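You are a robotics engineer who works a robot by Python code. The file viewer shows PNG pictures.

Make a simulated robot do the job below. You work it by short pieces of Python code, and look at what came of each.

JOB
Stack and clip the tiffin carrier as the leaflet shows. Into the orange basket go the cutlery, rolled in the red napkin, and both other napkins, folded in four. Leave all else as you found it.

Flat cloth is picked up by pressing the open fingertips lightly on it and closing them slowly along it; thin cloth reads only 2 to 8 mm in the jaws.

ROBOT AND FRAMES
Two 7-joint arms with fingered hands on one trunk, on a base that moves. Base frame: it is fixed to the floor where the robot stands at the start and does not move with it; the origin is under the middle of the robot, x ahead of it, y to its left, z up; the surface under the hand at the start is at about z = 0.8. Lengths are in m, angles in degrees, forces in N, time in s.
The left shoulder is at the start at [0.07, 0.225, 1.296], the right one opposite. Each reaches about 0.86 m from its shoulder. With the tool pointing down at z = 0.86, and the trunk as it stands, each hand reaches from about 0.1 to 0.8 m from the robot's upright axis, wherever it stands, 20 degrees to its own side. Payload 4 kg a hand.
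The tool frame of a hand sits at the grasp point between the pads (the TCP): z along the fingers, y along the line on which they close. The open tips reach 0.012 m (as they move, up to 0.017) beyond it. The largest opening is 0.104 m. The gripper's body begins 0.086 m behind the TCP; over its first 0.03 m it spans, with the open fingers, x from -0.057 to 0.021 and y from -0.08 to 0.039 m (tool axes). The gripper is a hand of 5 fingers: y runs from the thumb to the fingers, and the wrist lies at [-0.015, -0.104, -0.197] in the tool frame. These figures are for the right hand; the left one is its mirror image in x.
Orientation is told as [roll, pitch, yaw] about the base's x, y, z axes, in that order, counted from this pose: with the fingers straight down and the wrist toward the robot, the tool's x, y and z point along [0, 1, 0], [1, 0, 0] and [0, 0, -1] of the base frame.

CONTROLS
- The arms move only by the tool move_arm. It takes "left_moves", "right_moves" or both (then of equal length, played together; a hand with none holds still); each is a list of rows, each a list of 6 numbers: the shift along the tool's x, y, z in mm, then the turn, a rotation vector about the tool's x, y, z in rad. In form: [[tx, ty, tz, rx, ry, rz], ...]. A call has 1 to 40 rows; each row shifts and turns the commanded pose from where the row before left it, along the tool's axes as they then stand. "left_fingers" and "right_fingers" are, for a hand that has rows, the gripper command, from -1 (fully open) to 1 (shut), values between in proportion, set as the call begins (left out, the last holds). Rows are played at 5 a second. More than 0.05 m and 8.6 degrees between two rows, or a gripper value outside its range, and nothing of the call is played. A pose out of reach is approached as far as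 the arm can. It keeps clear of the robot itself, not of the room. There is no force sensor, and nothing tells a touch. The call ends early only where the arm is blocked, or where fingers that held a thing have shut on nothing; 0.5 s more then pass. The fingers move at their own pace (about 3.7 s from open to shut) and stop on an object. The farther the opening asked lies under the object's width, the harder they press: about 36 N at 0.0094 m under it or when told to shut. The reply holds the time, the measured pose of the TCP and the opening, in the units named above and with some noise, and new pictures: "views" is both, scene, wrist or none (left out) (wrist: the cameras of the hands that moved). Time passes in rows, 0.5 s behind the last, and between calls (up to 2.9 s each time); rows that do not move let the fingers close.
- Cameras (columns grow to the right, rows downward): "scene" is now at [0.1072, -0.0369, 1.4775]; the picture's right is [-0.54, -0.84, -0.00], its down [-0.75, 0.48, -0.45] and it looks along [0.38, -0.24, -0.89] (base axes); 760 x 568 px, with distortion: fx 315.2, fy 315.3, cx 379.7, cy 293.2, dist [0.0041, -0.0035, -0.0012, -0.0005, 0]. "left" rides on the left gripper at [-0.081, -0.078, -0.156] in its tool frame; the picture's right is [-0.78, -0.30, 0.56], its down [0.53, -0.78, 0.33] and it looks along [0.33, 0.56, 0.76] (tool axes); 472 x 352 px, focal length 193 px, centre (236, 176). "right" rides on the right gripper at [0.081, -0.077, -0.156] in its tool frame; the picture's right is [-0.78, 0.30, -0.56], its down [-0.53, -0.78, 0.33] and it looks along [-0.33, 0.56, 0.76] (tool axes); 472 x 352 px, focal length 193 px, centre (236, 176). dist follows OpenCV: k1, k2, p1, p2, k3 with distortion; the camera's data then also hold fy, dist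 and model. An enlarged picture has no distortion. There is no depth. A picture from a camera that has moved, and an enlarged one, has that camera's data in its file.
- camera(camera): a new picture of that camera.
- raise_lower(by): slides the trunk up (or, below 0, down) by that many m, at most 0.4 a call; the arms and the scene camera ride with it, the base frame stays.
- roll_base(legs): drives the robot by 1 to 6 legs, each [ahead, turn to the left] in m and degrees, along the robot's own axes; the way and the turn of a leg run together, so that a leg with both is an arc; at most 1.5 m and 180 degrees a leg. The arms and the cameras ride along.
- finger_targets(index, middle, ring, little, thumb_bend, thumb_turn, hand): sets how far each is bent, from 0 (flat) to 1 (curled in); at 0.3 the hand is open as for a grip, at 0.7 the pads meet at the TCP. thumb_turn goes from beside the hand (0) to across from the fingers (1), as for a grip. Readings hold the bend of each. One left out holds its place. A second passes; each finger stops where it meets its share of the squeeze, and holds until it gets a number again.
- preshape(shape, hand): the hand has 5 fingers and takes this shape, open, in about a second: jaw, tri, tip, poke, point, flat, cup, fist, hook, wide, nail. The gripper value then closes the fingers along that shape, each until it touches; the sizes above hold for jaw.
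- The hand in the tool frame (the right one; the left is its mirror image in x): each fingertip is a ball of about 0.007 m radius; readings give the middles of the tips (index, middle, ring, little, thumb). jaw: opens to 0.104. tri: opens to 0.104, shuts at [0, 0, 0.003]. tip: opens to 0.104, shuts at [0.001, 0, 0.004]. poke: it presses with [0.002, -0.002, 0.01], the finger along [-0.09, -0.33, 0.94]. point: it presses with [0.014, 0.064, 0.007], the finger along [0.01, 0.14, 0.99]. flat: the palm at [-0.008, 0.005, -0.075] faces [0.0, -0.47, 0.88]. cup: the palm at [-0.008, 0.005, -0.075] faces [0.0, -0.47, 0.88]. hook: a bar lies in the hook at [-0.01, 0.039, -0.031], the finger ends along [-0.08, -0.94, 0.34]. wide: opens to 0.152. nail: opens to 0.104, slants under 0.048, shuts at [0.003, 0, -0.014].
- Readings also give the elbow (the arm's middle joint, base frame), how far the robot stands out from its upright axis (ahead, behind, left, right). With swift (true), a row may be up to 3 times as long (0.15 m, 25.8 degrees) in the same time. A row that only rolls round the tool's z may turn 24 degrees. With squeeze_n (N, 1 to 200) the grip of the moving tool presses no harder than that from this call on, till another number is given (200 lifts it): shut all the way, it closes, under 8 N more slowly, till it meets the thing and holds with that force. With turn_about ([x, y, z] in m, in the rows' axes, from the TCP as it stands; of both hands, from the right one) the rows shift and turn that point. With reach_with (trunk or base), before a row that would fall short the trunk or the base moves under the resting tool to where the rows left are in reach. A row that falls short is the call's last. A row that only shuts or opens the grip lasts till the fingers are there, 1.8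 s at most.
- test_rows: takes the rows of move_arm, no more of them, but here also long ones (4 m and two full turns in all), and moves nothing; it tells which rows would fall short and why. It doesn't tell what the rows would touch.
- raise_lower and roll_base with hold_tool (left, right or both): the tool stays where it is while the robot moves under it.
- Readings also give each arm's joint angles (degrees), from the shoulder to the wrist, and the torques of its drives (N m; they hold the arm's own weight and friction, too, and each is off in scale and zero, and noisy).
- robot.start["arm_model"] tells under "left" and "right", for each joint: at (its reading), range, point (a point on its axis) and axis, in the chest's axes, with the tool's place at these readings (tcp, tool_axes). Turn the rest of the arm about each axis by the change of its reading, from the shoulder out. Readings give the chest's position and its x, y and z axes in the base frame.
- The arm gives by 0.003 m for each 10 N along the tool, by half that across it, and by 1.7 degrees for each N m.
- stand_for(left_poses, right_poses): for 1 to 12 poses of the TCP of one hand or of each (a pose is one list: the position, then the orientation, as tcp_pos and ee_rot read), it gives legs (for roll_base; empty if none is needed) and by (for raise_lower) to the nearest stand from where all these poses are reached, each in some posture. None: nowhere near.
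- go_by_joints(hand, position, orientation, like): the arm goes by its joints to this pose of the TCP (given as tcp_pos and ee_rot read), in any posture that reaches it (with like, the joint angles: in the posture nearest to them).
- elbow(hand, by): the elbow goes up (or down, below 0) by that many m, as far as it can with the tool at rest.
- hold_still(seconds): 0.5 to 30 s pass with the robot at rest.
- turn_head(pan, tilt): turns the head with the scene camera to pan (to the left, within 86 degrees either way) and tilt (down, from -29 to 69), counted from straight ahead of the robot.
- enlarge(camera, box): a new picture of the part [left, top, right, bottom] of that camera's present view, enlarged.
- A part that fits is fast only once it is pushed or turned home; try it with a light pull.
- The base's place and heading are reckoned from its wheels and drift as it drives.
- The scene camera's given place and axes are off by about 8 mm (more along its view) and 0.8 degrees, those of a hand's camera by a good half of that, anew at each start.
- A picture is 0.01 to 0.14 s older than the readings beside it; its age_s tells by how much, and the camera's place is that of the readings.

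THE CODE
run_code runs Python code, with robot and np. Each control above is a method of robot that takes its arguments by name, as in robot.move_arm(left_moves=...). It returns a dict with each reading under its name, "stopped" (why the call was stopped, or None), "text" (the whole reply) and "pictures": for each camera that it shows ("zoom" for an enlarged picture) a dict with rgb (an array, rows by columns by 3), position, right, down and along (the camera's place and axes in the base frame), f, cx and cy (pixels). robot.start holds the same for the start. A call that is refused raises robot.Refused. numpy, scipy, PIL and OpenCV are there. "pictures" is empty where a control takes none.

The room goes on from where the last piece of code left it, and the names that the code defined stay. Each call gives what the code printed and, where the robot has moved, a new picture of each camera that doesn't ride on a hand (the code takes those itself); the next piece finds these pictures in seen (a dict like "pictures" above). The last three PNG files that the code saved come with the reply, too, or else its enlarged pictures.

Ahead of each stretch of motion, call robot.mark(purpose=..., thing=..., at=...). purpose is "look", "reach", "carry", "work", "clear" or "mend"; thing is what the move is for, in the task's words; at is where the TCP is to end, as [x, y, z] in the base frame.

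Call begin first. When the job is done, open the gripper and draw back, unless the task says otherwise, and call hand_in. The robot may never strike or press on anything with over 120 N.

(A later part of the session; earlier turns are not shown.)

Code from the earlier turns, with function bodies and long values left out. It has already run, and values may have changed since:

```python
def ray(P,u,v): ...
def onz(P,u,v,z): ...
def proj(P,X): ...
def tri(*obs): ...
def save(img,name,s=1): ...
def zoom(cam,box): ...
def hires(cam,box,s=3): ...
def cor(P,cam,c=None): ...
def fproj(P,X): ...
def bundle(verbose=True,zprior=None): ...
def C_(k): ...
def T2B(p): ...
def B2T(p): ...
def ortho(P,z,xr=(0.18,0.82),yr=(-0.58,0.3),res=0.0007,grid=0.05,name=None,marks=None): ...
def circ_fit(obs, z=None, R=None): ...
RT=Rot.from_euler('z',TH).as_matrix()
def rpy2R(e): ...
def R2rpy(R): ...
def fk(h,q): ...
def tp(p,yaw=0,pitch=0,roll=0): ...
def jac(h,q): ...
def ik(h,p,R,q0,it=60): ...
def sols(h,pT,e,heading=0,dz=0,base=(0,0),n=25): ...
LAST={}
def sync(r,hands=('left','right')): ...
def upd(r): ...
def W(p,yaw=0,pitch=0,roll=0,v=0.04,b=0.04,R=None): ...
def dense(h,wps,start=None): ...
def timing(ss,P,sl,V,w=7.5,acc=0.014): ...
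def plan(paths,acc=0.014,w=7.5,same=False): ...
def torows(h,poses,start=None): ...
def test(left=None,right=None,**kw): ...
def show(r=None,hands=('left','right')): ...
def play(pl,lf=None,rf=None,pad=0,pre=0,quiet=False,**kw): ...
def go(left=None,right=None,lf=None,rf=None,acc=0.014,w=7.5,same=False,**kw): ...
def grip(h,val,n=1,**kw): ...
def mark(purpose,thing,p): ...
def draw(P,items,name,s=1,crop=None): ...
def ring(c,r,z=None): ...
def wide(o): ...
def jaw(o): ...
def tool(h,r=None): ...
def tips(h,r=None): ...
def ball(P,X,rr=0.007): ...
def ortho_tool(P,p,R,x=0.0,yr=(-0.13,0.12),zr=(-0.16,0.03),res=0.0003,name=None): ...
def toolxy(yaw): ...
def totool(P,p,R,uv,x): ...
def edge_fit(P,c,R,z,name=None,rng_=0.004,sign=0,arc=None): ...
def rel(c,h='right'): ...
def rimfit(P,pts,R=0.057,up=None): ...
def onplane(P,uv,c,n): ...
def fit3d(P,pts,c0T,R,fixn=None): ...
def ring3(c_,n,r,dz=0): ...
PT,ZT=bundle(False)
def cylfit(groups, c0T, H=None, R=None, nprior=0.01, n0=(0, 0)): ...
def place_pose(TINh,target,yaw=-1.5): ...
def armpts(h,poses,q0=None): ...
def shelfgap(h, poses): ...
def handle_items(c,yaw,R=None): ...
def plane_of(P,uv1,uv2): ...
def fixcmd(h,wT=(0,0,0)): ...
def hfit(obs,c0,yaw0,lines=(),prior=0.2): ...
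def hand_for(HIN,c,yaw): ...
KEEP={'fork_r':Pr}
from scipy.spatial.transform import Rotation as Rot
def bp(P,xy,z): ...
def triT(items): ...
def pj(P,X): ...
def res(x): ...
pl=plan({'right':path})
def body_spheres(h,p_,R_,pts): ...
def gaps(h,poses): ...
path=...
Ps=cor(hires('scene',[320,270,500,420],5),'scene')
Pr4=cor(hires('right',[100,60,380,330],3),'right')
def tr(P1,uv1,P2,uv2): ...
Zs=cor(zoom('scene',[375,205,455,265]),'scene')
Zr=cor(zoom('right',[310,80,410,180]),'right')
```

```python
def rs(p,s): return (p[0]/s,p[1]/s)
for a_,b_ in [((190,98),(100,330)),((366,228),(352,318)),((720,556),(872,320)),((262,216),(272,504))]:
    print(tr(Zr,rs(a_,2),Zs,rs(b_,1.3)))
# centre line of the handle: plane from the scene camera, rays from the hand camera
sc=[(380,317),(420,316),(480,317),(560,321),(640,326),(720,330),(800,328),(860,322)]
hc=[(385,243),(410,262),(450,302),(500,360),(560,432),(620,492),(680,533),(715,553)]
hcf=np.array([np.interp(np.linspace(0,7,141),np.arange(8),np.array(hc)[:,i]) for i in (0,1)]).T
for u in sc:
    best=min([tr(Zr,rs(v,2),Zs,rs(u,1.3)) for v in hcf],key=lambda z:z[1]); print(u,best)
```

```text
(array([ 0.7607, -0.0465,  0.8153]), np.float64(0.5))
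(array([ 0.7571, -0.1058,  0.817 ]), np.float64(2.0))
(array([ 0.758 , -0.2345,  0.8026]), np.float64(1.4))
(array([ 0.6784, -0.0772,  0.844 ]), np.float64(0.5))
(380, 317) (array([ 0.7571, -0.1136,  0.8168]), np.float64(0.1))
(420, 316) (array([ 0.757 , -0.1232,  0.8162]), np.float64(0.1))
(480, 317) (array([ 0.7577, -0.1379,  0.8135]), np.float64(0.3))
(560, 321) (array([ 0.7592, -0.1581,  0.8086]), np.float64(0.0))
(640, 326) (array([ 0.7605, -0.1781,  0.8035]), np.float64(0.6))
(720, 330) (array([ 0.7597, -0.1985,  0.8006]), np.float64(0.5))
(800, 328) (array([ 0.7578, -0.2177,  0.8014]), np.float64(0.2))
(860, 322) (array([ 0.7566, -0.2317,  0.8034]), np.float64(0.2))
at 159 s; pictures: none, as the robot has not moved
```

```python
r=go(right=[W((0.447,-0.056,0.7995),22.5,0,18,v=0.010)],acc=0.006)
mark('clear','fork',(0.46,-0.07,0.86))
r=grip('right',jaw(0.028),n=3)
r=go(right=[W((0.447,-0.058,0.83),22.5,0,18,v=0.015,b=0.01),W((0.50,-0.10,0.885),10,0,8,v=0.035)])
Ps=cor(hires('scene',[320,270,500,420],5),'scene')
o=ortho(Ps,0.805,xr=(0.36,0.56),yr=(-0.22,0.11),res=0.0003,grid=0.02,name='a.png')
```

```text
right T [ 0.447  -0.0557  0.7975] rpy [17.9  0.5 22.4] err mm [ 0.   0.3 -2. ] w 0.0 q [62.8, 51.8, -122.2, 107.2, -10.5, -33.8, 122.2] elb [ 0.37 -0.39  1.2 ]
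t 160.9 chest z 1.3049 stopped None
right T [ 0.4472 -0.056   0.798 ] rpy [17.8  0.4 22.4] err mm [ 0.2  0.  -1.5] w 0.028 q [62.8, 51.8, -122.2, 107.3, -10.5, -33.8, 122.2] elb [ 0.37 -0.39  1.2 ]
t 162.3 chest z 1.3049 stopped None
right T [ 0.5003 -0.1003  0.8833] rpy [7.9 0.  9.9] err mm [ 0.3 -0.3 -1.7] w 0.028 q [78.4, 57.8, -124.0, 118.5, 12.6, -50.5, 109.1] elb [ 0.38 -0.41  1.26]
t 164.2 chest z 1.3059 stopped None
at 164 s; pictures: scene, a.png
```

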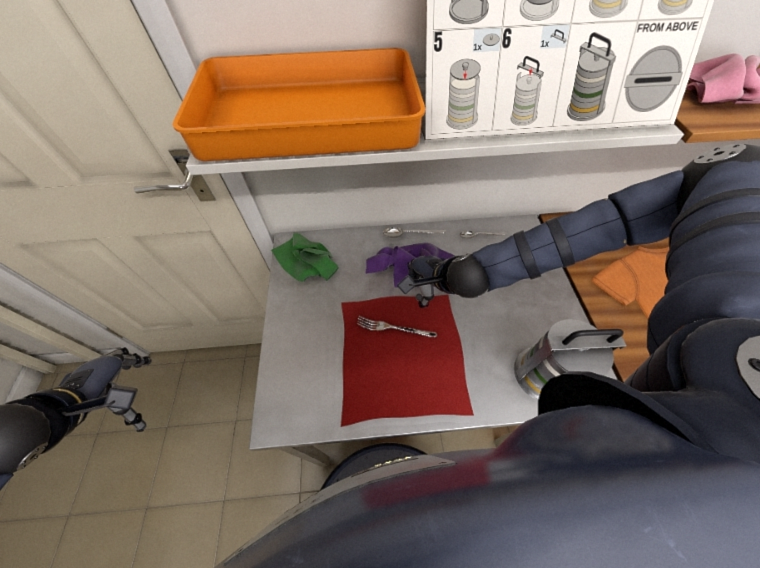

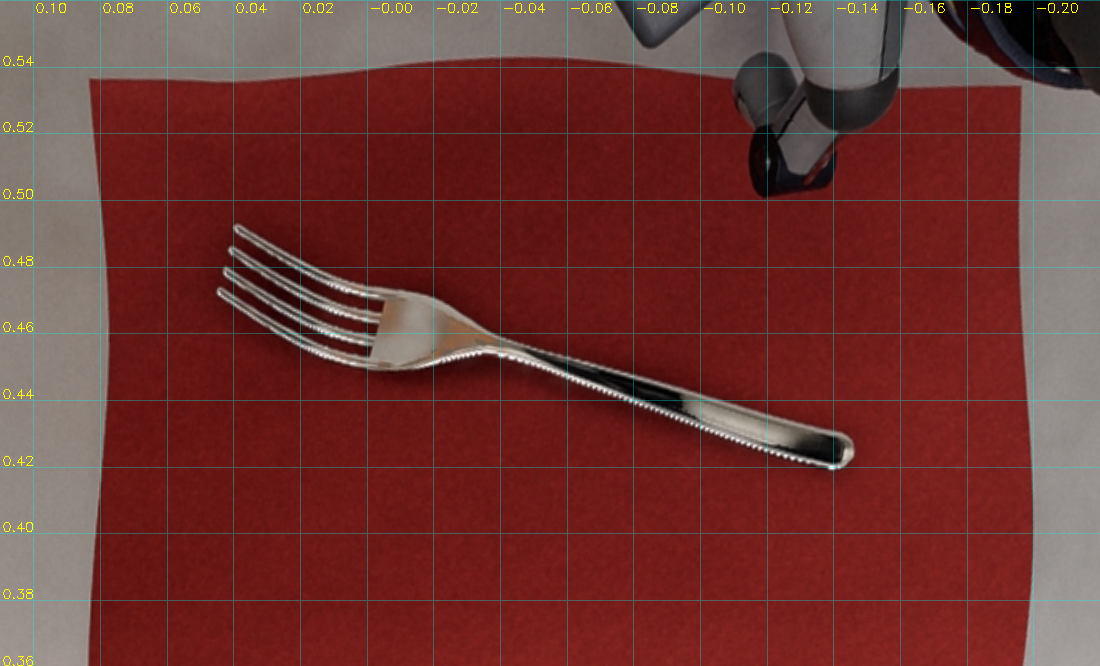

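```python
mark('reach','big spoon',(0.7575,-0.13,0.8155))
r=upd(robot.preshape(shape='tri',hand='right'))
path=[W((0.62,-0.12,0.895),3,-5,9,v=0.022,b=0.05),W((0.725,-0.13,0.868),0,-8,10,v=0.016)]
pl=plan({'right':path}); print(len(pl['right']),gaps('right',pl['right']))
t_=test(right=path+[W((0.7575,-0.13,0.8155),0,-8,10)])
r=go(right=path,rf=jaw(0.024),squeeze_n=12)
print(LAST['right_fingertips'],LAST['right_bend'])
Pr5=cor(hires('right',[140,80,340,290],4),'right'); save(Pr5['rgb'],'a.png',1)
Zs=cor(zoom('scene',[370,190,490,280]),'scene'); save(Zs['rgb'],'b.png',1.3)
```

```text
14 {'carrier': (0.102, 'forearm'), 'shelf': (0.023, 'forearm'), 'wall': (0.039, 'knuckle'), 'table': (0.097, 'knuckle')}
17 rows: every row is in reach
right fingertips at the last pose, as now bent (base frame): [[0.75, -0.331, 0.818], [0.749, -0.348, 0.815], [0.674, -0.354, 0.863], [0.668, -0.365, 0.866], [0.639, -0.309, 0.803]]
right T [ 0.7256 -0.1289  0.8659] rpy [ 9.8 -7.6  0.3] err mm [ 0.6  1.1 -2.1] w 0.025 q [77.4, 42.8, -120.6, 72.7, 23.9, -26.5, 106.7] elb [ 0.42 -0.34  1.24]
t 168.3 chest z 1.3063 stopped None
[[0.0083, 0.019, 0.0038], [-0.0086, 0.0193, 0.0041], [-0.0248, -0.0073, -0.056], [-0.0378, -0.008, -0.0619], [0.0001, -0.0196, 0.0029]] [0.61, 0.61, 0.95, 0.96, 0.6, 1.0]
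at 168 s; pictures: scene, a.png, b.png
```

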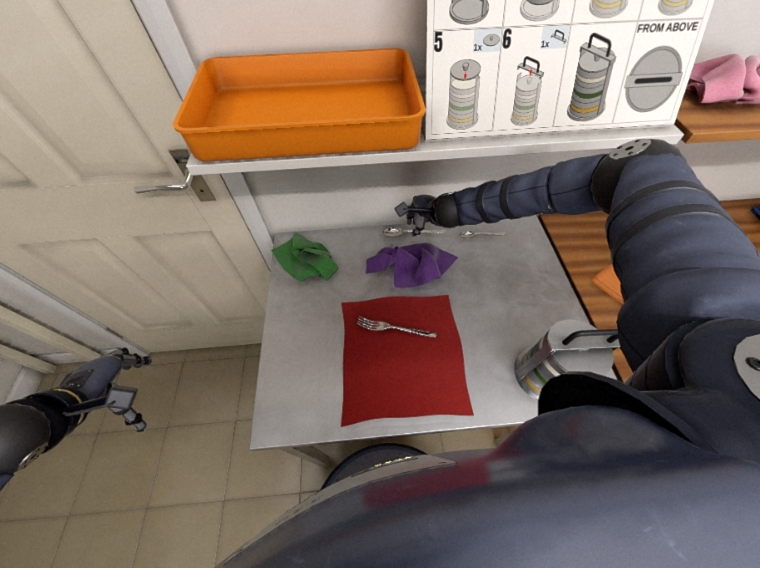

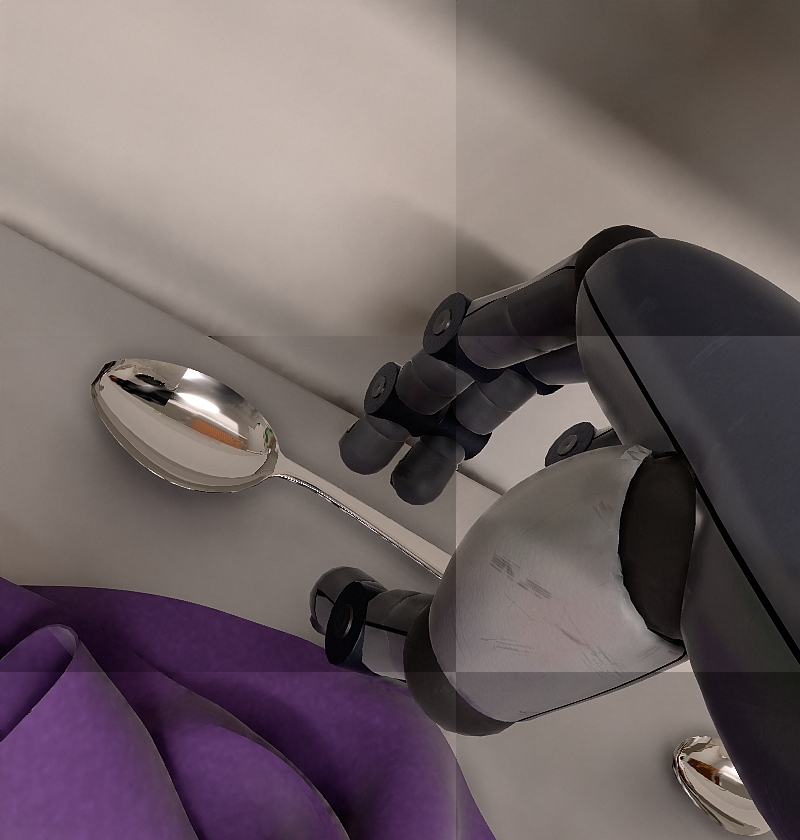

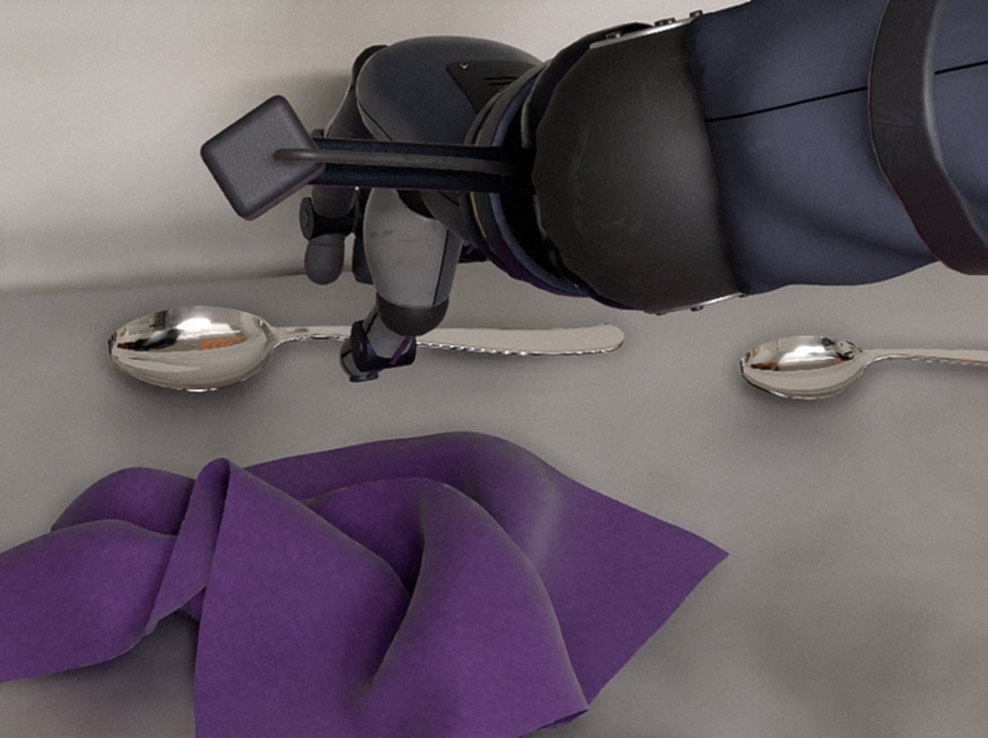

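```python
pT,RT_=tool('right')[:2]
def intool(P,uv,xt,h='right'):
    p0,R0_=tool(h)[:2]
    c=np.array(P['position']); d=onz(P,uv[0],uv[1],0.3)-c
    c=R0_.T@(c-p0); d=R0_.T@d
    return np.round(c+d*(xt-c[0])/d[0],4)
print('tip',intool(Pr5,(364,447),0.0083))
print('DIP',intool(Pr5,(379,388),0.018)); print('PIP',intool(Pr5,(443,320),0.020)); print('MCP',intool(Pr5,(620,262),0.012))
print('thumb IP',intool(Pr5,(341,620),0.009))
print(tr(Pr5,(279,459),Zs,rs((275,335),1.3)), tr(Pr5,(100,372),Zs,rs((108,345),1.3)))
for roll in (10,4,0):
    path=[W((0.752,-0.13,0.838),0,-8,roll,v=0.015,b=0.01),W((0.7575,-0.13,0.8165),0,-8,roll,v=0.008)]
    pl=plan({'right':path}); print(gaps('right',pl['right']))
a=armpts('right',pl['right']); print(np.round([B2T(p) for p in a[-1][2]],3))
```

```text
tip [0.0083 0.0221 0.0112]
DIP [ 0.018   0.0283 -0.0062]
PIP [ 0.02    0.0367 -0.0309]
MCP [ 0.012   0.0338 -0.0757]
thumb IP [ 0.009  -0.0287 -0.0108]
(array([ 0.7699, -0.1081,  0.8031]), np.float64(0.8)) (array([ 0.7605, -0.0463,  0.8145]), np.float64(0.3))
{'carrier': (0.141, 'forearm'), 'shelf': (0.024, 'forearm'), 'wall': (0.007, 'knuckle'), 'table': (0.045, 'knuckle')}
{'carrier': (0.151, 'forearm'), 'shelf': (0.02, 'forearm'), 'wall': (0.007, 'knuckle'), 'table': (0.05, 'knuckle')}
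{'carrier': (0.157, 'forearm'), 'shelf': (0.017, 'forearm'), 'wall': (0.007, 'knuckle'), 'table': (0.051, 'thumb')}
[[ 0.109 -0.131  1.306]
 [ 0.127 -0.198  1.306]
 [ 0.219 -0.224  1.281]
 [ 0.435 -0.269  1.208]
 [ 0.506 -0.238  1.143]
 [ 0.627 -0.145  0.997]
 [ 0.665 -0.145  0.958]]
at 168 s; pictures: none, as the robot has not moved
```

```python
path=[W((0.753,-0.131,0.840),0,-8,10,v=0.015,b=0.01),W((0.757,-0.131,0.8172),0,-8,10,v=0.008)]
r=go(right=path)
r=grip('right',1,n=2,squeeze_n=12)
print(LAST['right_fingertips'],LAST['right_width'])
mark('carry','big spoon',(0.452,-0.04,0.822))
r=go(right=[W((0.755,-0.131,0.835),0,-8,10,v=0.008,b=0.008),W((0.742,-0.129,0.858),0,-8,10,v=0.014)],acc=0.008)
print(LAST['right_fingertips'],LAST['right_width'])
Pr5=cor(hires('right',[140,80,340,290],4),'right'); save(Pr5['rgb'],'a.png',1)
Zs=cor(zoom('scene',[370,190,490,280]),'scene'); save(Zs['rgb'],'b.png',1.3)
```

```text
right T [ 0.7572 -0.1313  0.8145] rpy [ 9.7 -7.6  0.3] err mm [ 0.2 -0.3 -2.7] w 0.025 q [69.5, 33.6, -119.5, 52.1, 26.6, -16.3, 104.8] elb [ 0.43 -0.29  1.2 ]
t 170.0 chest z 1.3063 stopped None
right T [ 0.7571 -0.131   0.8143] rpy [ 9.7 -7.6  0.3] err mm [ 0.1  0.  -2.9] w 0.0008 q [69.5, 33.6, -119.4, 52.1, 26.5, -16.4, 104.9] elb [ 0.42 -0.29  1.2 ]
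t 172.1 chest z 1.3063 stopped None
[[0.0078, 0.0044, 0.0033], [-0.0097, 0.0028, 0.0027], [-0.0254, -0.0071, -0.0558], [-0.0357, -0.0085, -0.0616], [0.0002, -0.0075, 0.002]] 0.0008
right T [ 0.7415 -0.1289  0.8556] rpy [ 9.7 -7.7  0.3] err mm [-0.5  0.1 -2.4] w 0.0 q [76.3, 39.7, -121.4, 66.2, 26.0, -23.2, 105.8] elb [ 0.43 -0.32  1.23]
t 173.6 chest z 1.3061 stopped None
[[0.0094, 0.0031, 0.0036], [-0.0095, 0.002, 0.0032], [-0.0243, -0.0048, -0.0647], [-0.0369, -0.0057, -0.0699], [-0.0003, -0.0055, 0.0025]] 0.0
at 174 s; pictures: scene, a.png, b.png
```

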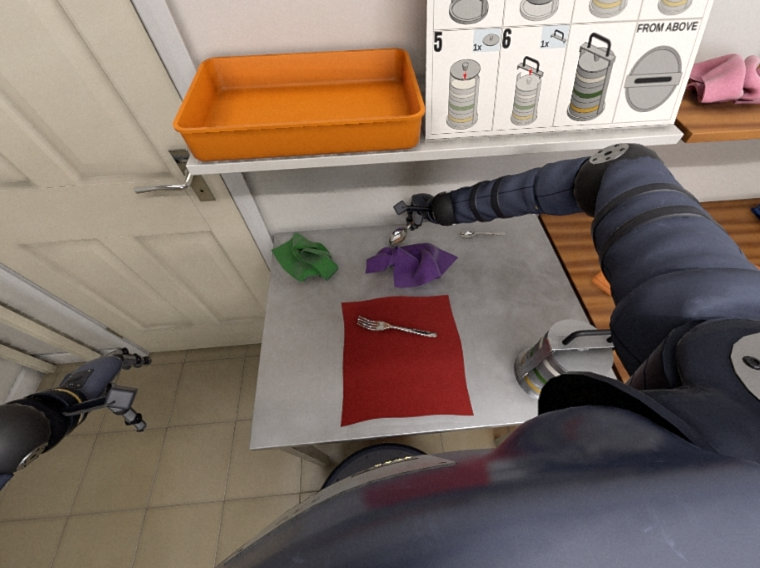

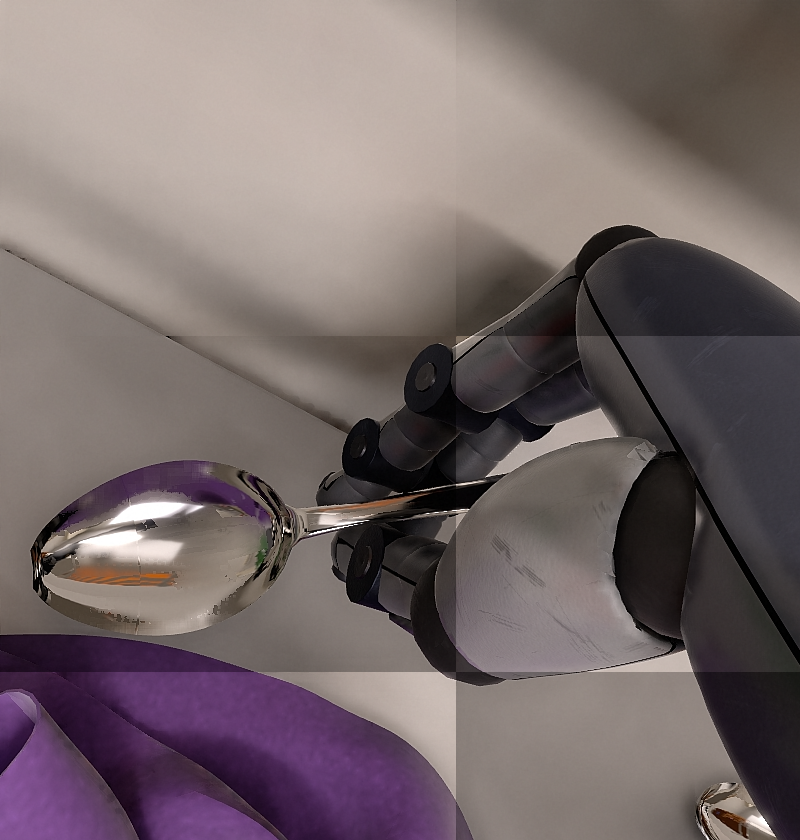

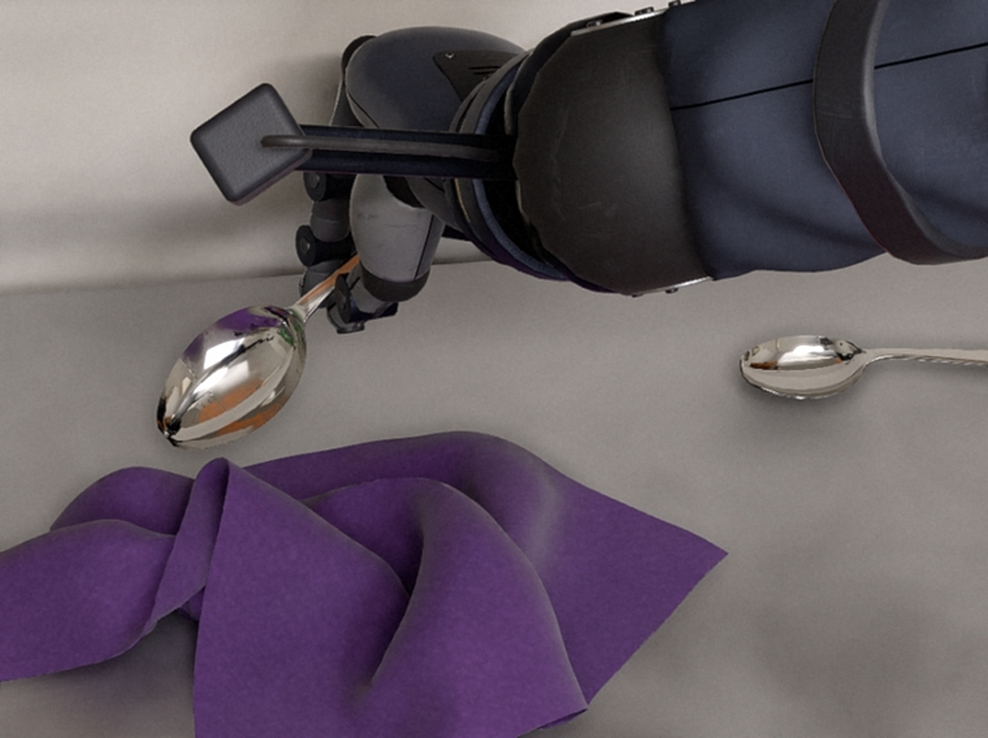

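```python
A1=tr(Pr5,(36,570),Zs,rs((167,436),1.3)); A2=tr(Pr5,(298,521),Zs,rs((298,314),1.3)); print(A1,A2)
hc=np.array([np.linspace(320,490,60),np.linspace(518,491,60)]).T
for u in [(320,292),(340,273),(356,260)]:
    print(min([tr(Pr5,v,Zs,rs(u,1.3)) for v in hc],key=lambda z:z[1]))
print(np.round([B2T(t) for t in tips('right')],4))
d=A1[0]-A2[0]; print(np.linalg.norm(d), np.degrees(np.arctan2(d[1],d[0])), np.degrees(np.arcsin(d[2]/np.linalg.norm(d))))
```

```text
(array([ 0.7102, -0.0622,  0.8207]), np.float64(0.7)) (array([ 0.7371, -0.1099,  0.8476]), np.float64(0.6))
(array([ 0.7402, -0.1178,  0.8545]), np.float64(0.0))
(array([ 0.743 , -0.1247,  0.8599]), np.float64(0.2))
(array([ 0.7466, -0.1306,  0.8619]), np.float64(0.0))
[[ 0.7448 -0.119   0.8541]
 [ 0.7442 -0.1377  0.8512]
 [ 0.7289 -0.1638  0.9141]
 [ 0.7277 -0.1771  0.917 ]
 [ 0.7364 -0.1288  0.8524]]
0.061012375793768246 119.4204466018895 -26.16094580196548
at 174 s; pictures: none, as the robot has not moved
```

```python
def toolT(h):
    p0,R0_=tool(h)[:2]; return B2T(p0), RT.T@R0_ if np.allclose(B2T(np.array([1.,0,0])),RT.T@np.array([1.,0,0])) else RT@R0_
print(B2T(np.array([1.,0,0])), RT@np.array([1.,0,0]))
pt,Rt=toolT('right')
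tipl=Rt.T@(A1[0]-pt); neckl=Rt.T@(A2[0]-pt)
u=d/np.linalg.norm(d)
ax=np.cross(u,[0,0,1.]); ax/=np.linalg.norm(ax)
Rn=Rot.from_euler('z',87-119.4,degrees=True).as_matrix()@Rot.from_rotvec(ax*np.radians(19)).as_matrix()@Rt
print(np.round(Rn@(tipl-neckl),4), R2rpy(Rn), R2rpy(Rt))
bc=(tipl+neckl)/2
print('bowl centre offset',np.round(Rn@bc,4))
```

```text
[0.9646 0.2639 0.    ] [ 0.9646 -0.2639  0.    ]
[ 0.0031  0.0605 -0.0076] [ 26.2318   1.7376 -32.9687] [ 9.7 -7.7  0.3]
bowl centre offset [ 0.0081  0.0502 -0.0053]
at 174 s; pictures: none, as the robot has not moved
```

```python
path=[W((0.715,-0.125,0.888),-12,-4,20,v=0.018,b=0.025),W((0.56,-0.075,0.89),-30,1,26,v=0.028,b=0.05),W((0.456,-0.042,0.852),-33,1.7,26.2,v=0.025)]
pl=plan({'right':path},acc=0.007,w=5); print(len(pl['right']),gaps('right',pl['right']))
t_=test(right=path)
```

```text
17 {'carrier': (0.052, 'forearm'), 'shelf': (0.021, 'forearm'), 'wall': (0.024, 'knuckle'), 'table': (0.06, 'knuckle')}
15 rows: every row is in reach
right fingertips at the last pose, as now bent (base frame): [[0.438, -0.157, 0.851], [0.425, -0.167, 0.843], [0.388, -0.192, 0.898], [0.378, -0.2, 0.897], [0.425, -0.156, 0.848]]
at 174 s; pictures: scene
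```

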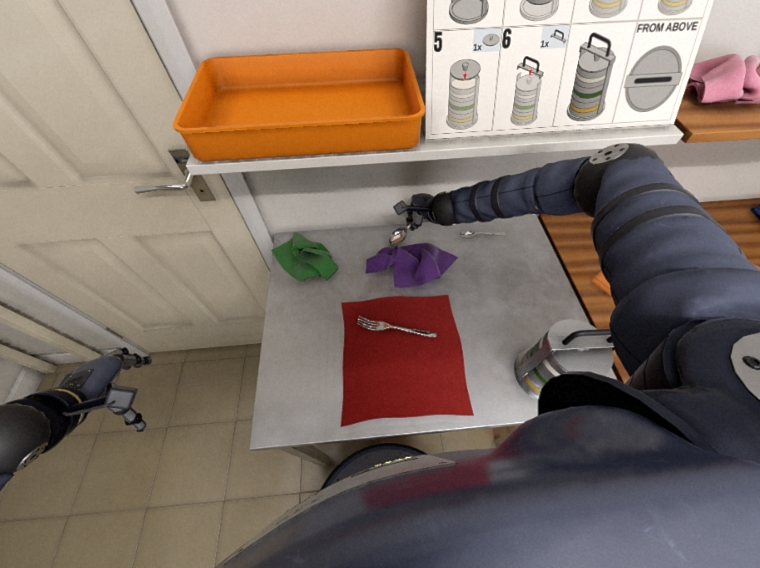

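```python
r=go(right=path,acc=0.007,w=5)
Pr6=cor(hires('right',[120,80,360,290],4),'right'); save(Pr6['rgb'],'a.png',1)
Zs=cor(zoom('scene',[340,280,460,370]),'scene'); save(Zs['rgb'],'b.png',1.3)
```

```text
right T [ 0.4563 -0.0426  0.8503] rpy [ 26.3   1.7 -33.1] err mm [ 0.3 -0.6 -1.7] w 0.0 q [52.3, 43.5, -107.4, 118.2, 1.2, -84.8, 155.7] elb [ 0.37 -0.35  1.15]
t 177.3 chest z 1.3056 stopped None
at 177 s; pictures: scene, a.png, b.png
```

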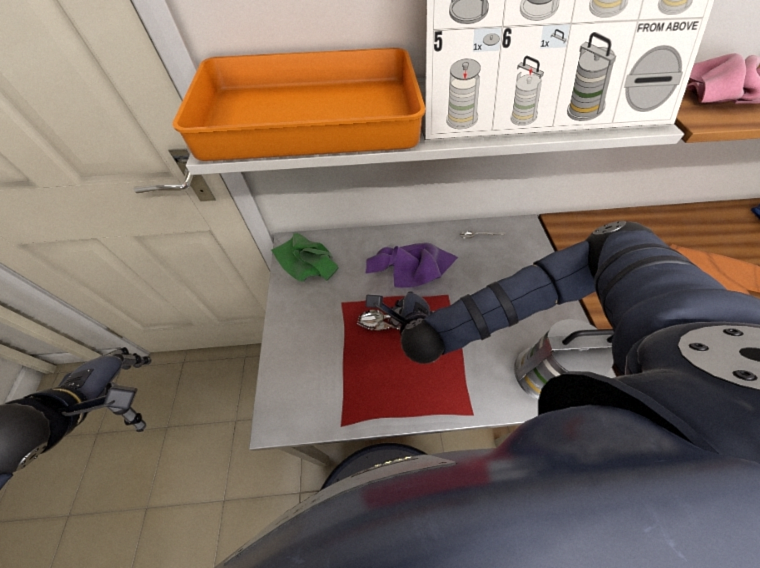

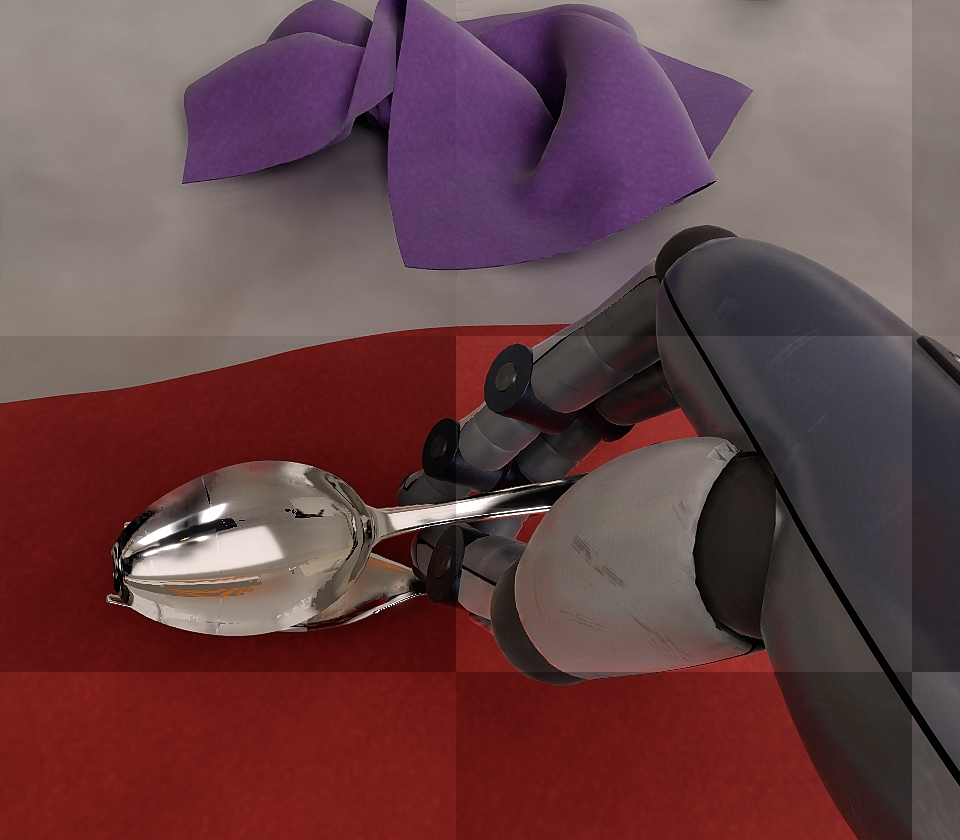

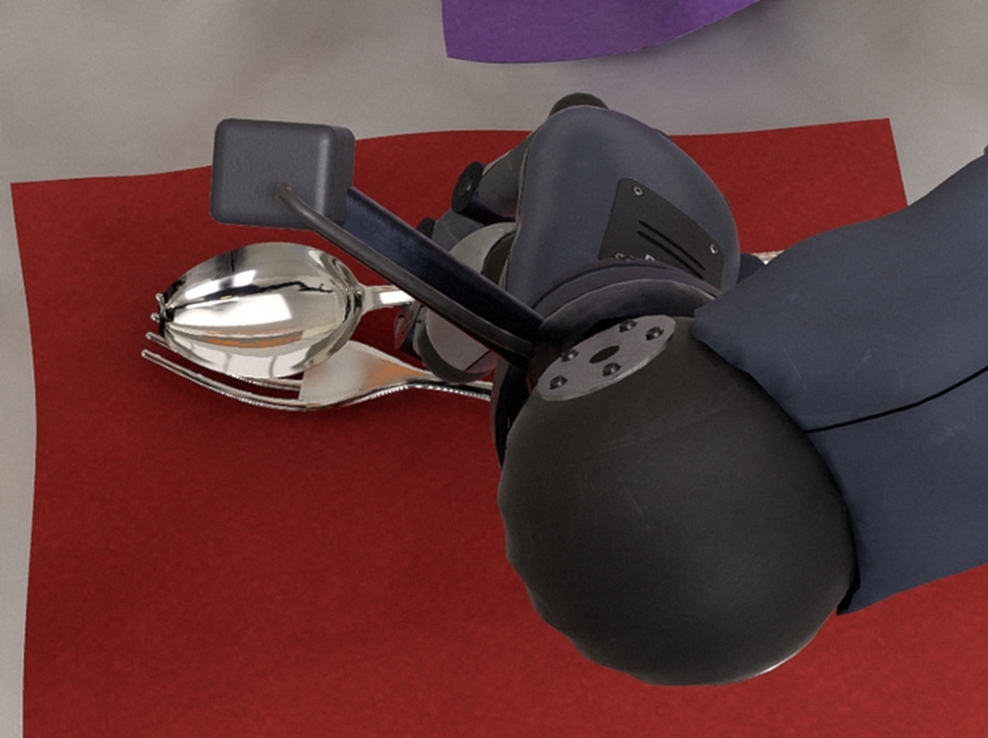

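```python
r=go(right=[W((0.455,-0.042,0.8315),-33,1.7,26.2,v=0.008)],acc=0.006)
mark('clear','big spoon',(0.47,-0.06,0.88))
r=grip('right',jaw(0.034),n=4)
Pr6=cor(hires('right',[120,80,360,290],4),'right'); save(Pr6['rgb'],'a.png',1)
```

```text
right T [ 0.4548 -0.0418  0.8296] rpy [ 26.3   1.7 -33. ] err mm [-0.2  0.2 -1.9] w 0.0 q [47.4, 42.8, -104.3, 114.8, -1.7, -83.0, 154.5] elb [ 0.36 -0.35  1.13]
t 178.3 chest z 1.3058 stopped None
right T [ 0.4548 -0.042   0.8298] rpy [ 26.3   1.7 -33. ] err mm [-0.2  0.  -1.7] w 0.0325 q [47.5, 42.9, -104.3, 114.8, -1.7, -83.0, 154.5] elb [ 0.36 -0.35  1.13]
t 180.3 chest z 1.3058 stopped None
at 180 s; pictures: scene, a.png
```

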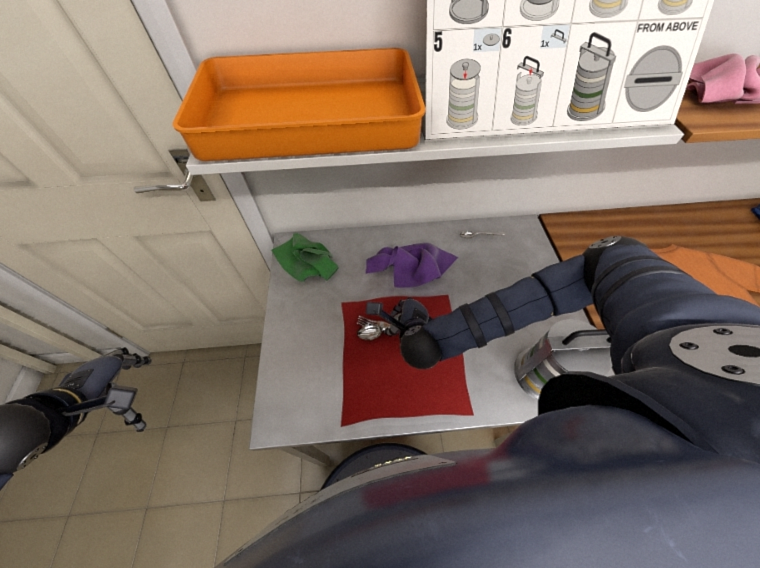

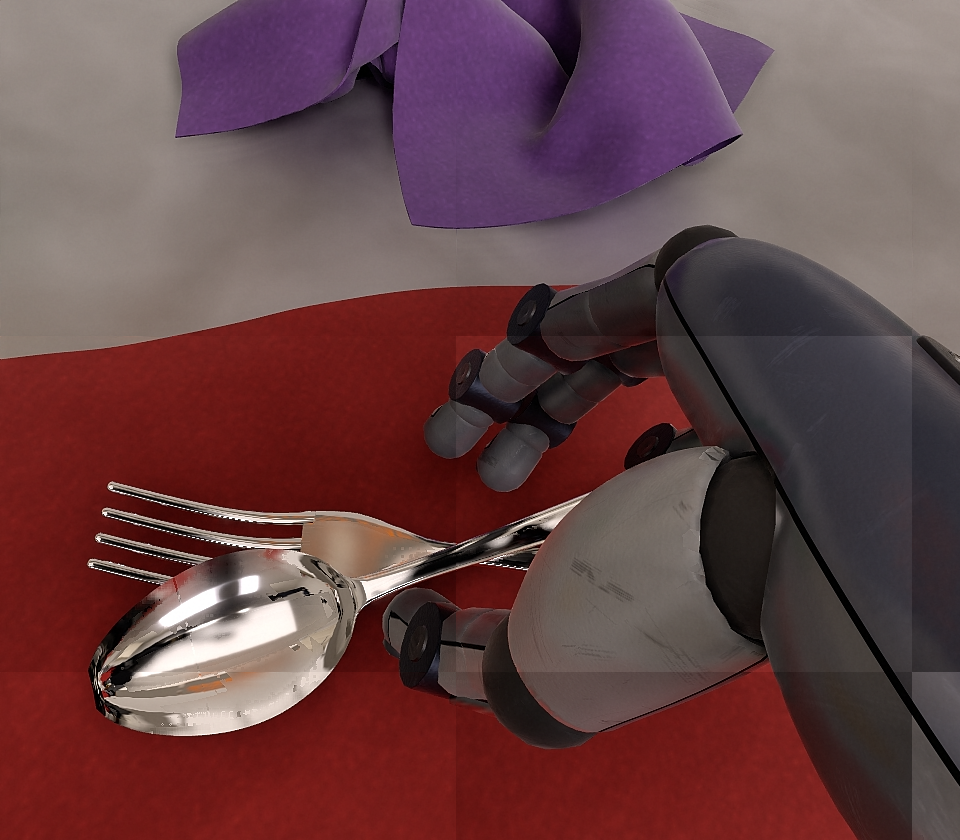

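```python
mark('reach','small spoon',(0.732,-0.335,0.812))
path=[W((0.452,-0.042,0.862),-33,1.7,26.2,v=0.012,b=0.012),W((0.56,-0.20,0.895),-12,-3,14,v=0.04,b=0.06),W((0.69,-0.335,0.858),-2,-4,8,v=0.04)]
pl=plan({'right':path}); print(len(pl['right']),gaps('right',pl['right']))
r=go(right=path)
Ps=cor(hires('scene',[320,270,500,420],5),'scene')
o=ortho(Ps,0.808,xr=(0.36,0.56),yr=(-0.22,0.11),res=0.0003,grid=0.02,name='a.png')
Pr7=cor(hires('right',[140,80,340,290],4),'right'); save(Pr7['rgb'],'b.png',1)
```

```text
15 {'carrier': (0.028, 'forearm'), 'shelf': (0.048, 'forearm'), 'wall': (0.071, 'knuckle'), 'table': (0.046, 'knuckle')}
right T [ 0.6908 -0.3349  0.856 ] rpy [ 7.9 -3.9 -1.7] err mm [ 0.8  0.1 -2. ] w 0.0325 q [77.3, 62.5, -124.6, 70.3, 38.6, -9.1, 84.1] elb [ 0.36 -0.43  1.26]
t 183.8 chest z 1.3058 stopped None
at 184 s; pictures: scene, a.png, b.png
```

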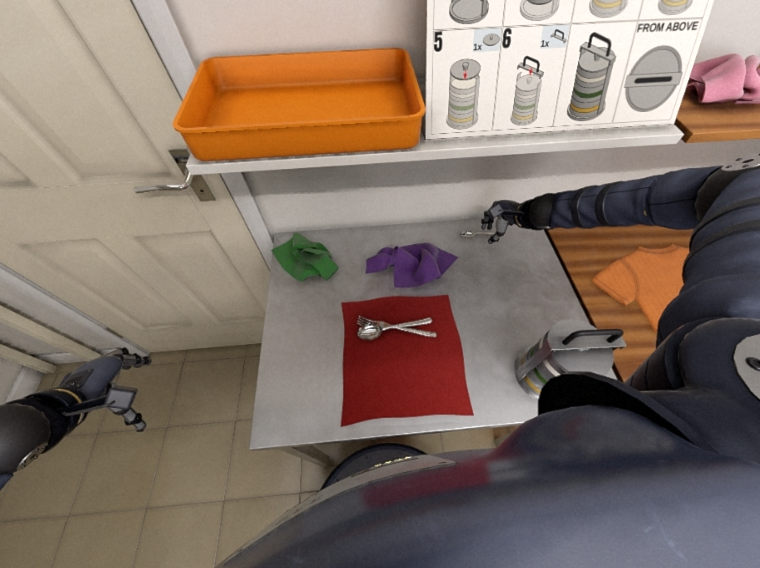

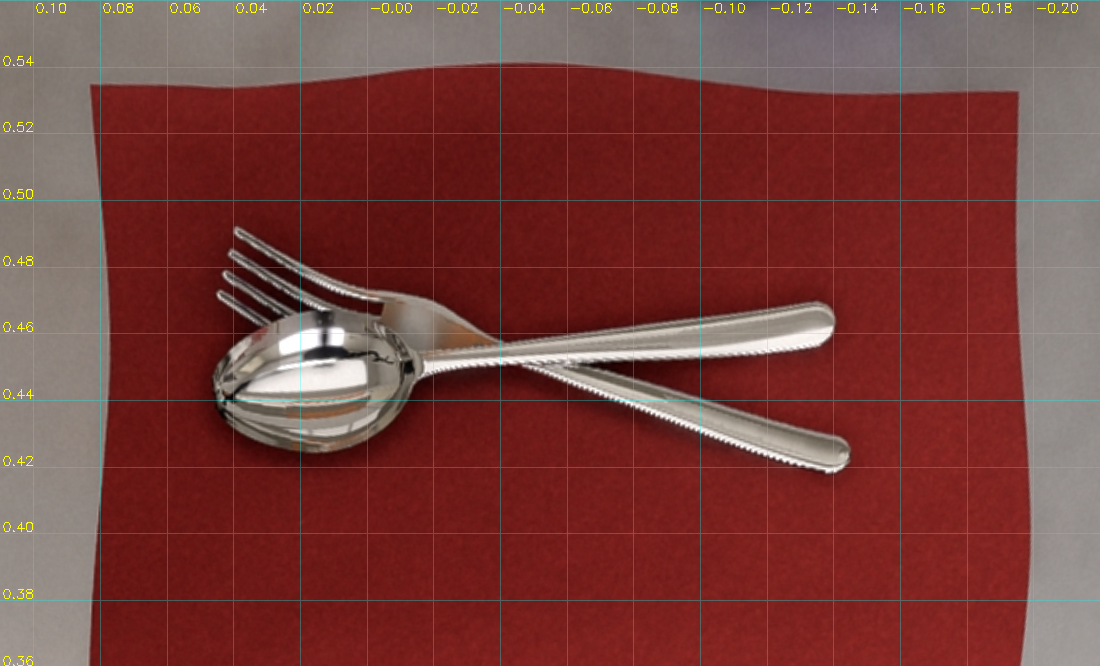

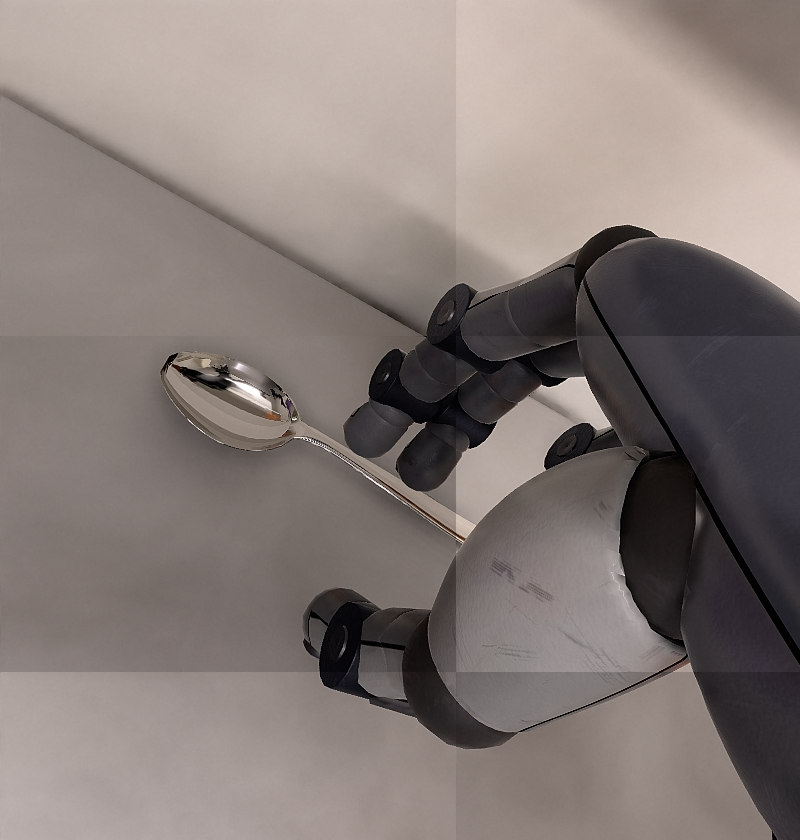

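```python
Zs=cor(zoom('scene',[448,212,508,257]),'scene'); save(Zs['rgb'],'a.png',1.3)
Z4=KEEP['s4']
o=ortho(Pr7,0.81,xr=(0.70,0.77),yr=(-0.42,-0.26),res=0.00015,grid=0.01,name='b.png')
o=ortho(C_('H5'),0.81,xr=(0.70,0.77),yr=(-0.42,-0.26),res=0.00015,grid=0.01,name='c.png')
print(np.round(B2T(Pr7['position']),3))
```

```text
[ 0.606 -0.272  1.014]
at 184 s; pictures: a.png, b.png, c.png
```

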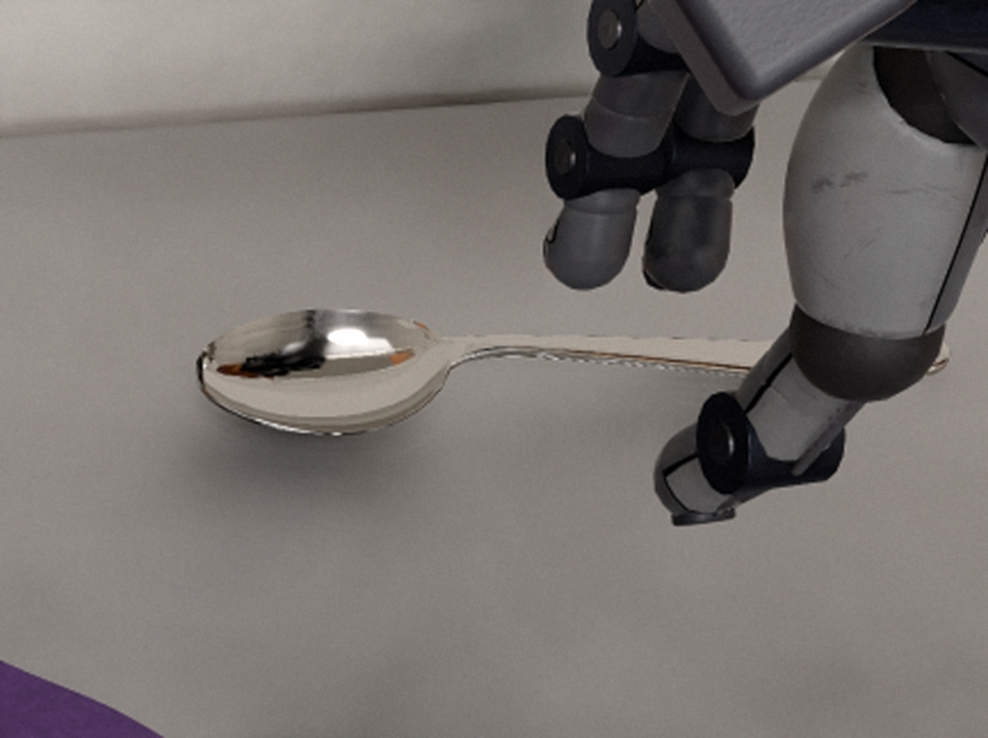

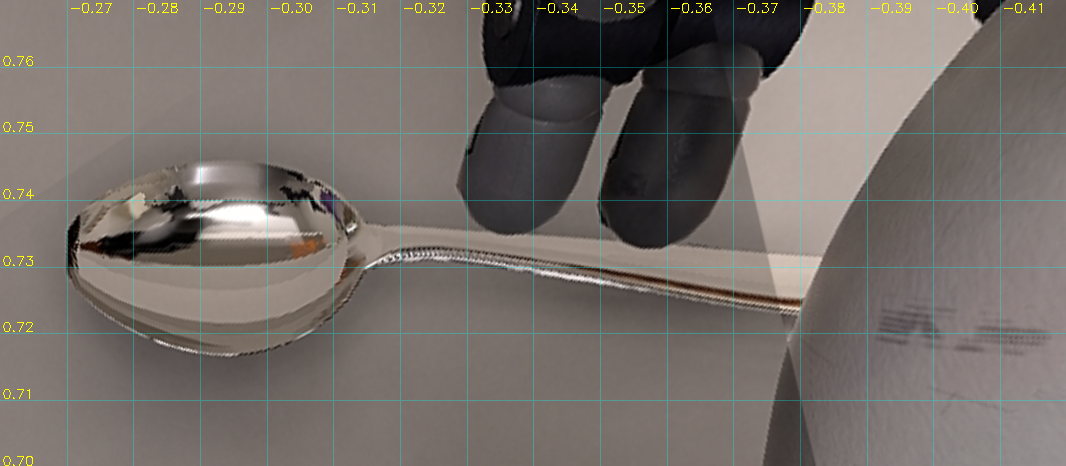

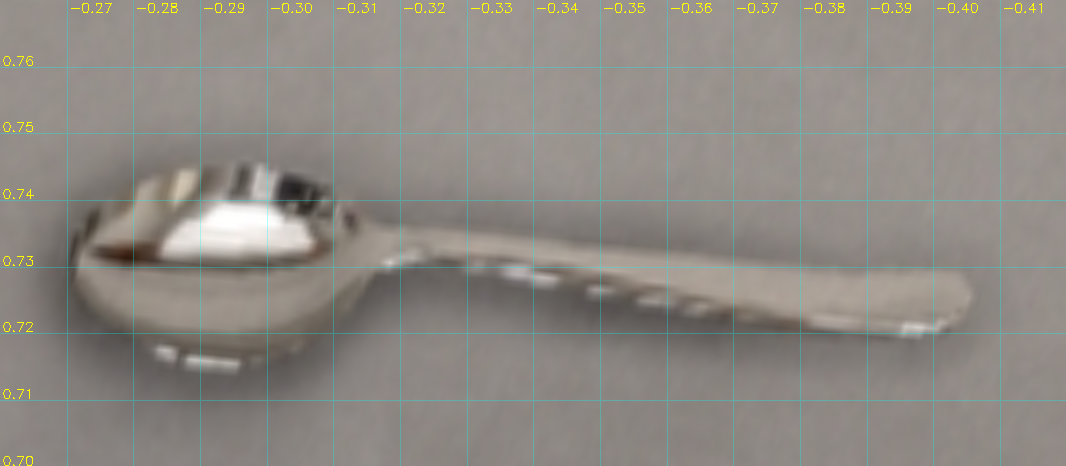

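```python
path=[W((0.727,-0.3305,0.838),0,-3,8,v=0.02,b=0.012),W((0.731,-0.3305,0.816),0,-3,8,v=0.008)]
print(gaps('right',plan({'right':path})['right']))
r=go(right=path,rf=jaw(0.022))
r=grip('right',1,n=3,squeeze_n=5)
print(LAST['right_fingertips'],LAST['right_width'])
mark('carry','small spoon',(0.442,-0.02,0.835))
r=go(right=[W((0.731,-0.3305,0.83),0,-3,8,v=0.008,b=0.006),W((0.72,-0.325,0.85),0,-3,8,v=0.014)],acc=0.008)
print(LAST['right_fingertips'],LAST['right_width'])
Pr5=cor(hires('right',[140,80,340,290],4),'right'); save(Pr5['rgb'],'a.png',1)
Zs=cor(zoom('scene',[440,195,520,255]),'scene'); save(Zs['rgb'],'b.png',1.3)
```

```text
{'carrier': (0.139, 'forearm'), 'shelf': (0.026, 'forearm'), 'wall': (0.029, 'knuckle'), 'table': (0.044, 'knuckle')}
right T [ 0.7318 -0.3302  0.8141] rpy [ 7.7 -2.9  0.1] err mm [ 0.8  0.3 -1.9] w 0.0227 q [76.0, 44.8, -145.0, 47.2, 52.7, 7.0, 90.0] elb [ 0.41 -0.35  1.23]
t 185.3 chest z 1.3058 stopped None
right T [ 0.7316 -0.3303  0.8138] rpy [ 7.7 -2.9  0.1] err mm [ 0.6  0.2 -2.2] w 0.001 q [76.0, 44.9, -144.9, 47.2, 52.6, 6.9, 89.9] elb [ 0.41 -0.35  1.23]
t 187.4 chest z 1.3058 stopped None
[[0.0088, 0.0067, 0.0026], [-0.0086, 0.0032, 0.0032], [-0.0251, -0.0061, -0.0612], [-0.0363, -0.0064, -0.0669], [0.0, -0.006, 0.0017]] 0.001
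right T [ 0.7208 -0.3248  0.8483] rpy [ 7.9 -2.9  0.1] err mm [ 0.8  0.2 -1.7] w 0.0005 q [83.0, 51.8, -141.5, 59.7, 49.7, 0.1, 85.7] elb [ 0.4  -0.39  1.26]
t 188.9 chest z 1.3058 stopped None
[[0.0088, 0.0067, 0.0026], [-0.0094, 0.0036, 0.0033], [-0.0253, -0.0065, -0.0622], [-0.0368, -0.006, -0.0683], [0.0, -0.0043, 0.0015]] 0.0005
at 189 s; pictures: scene, a.png, b.png
```

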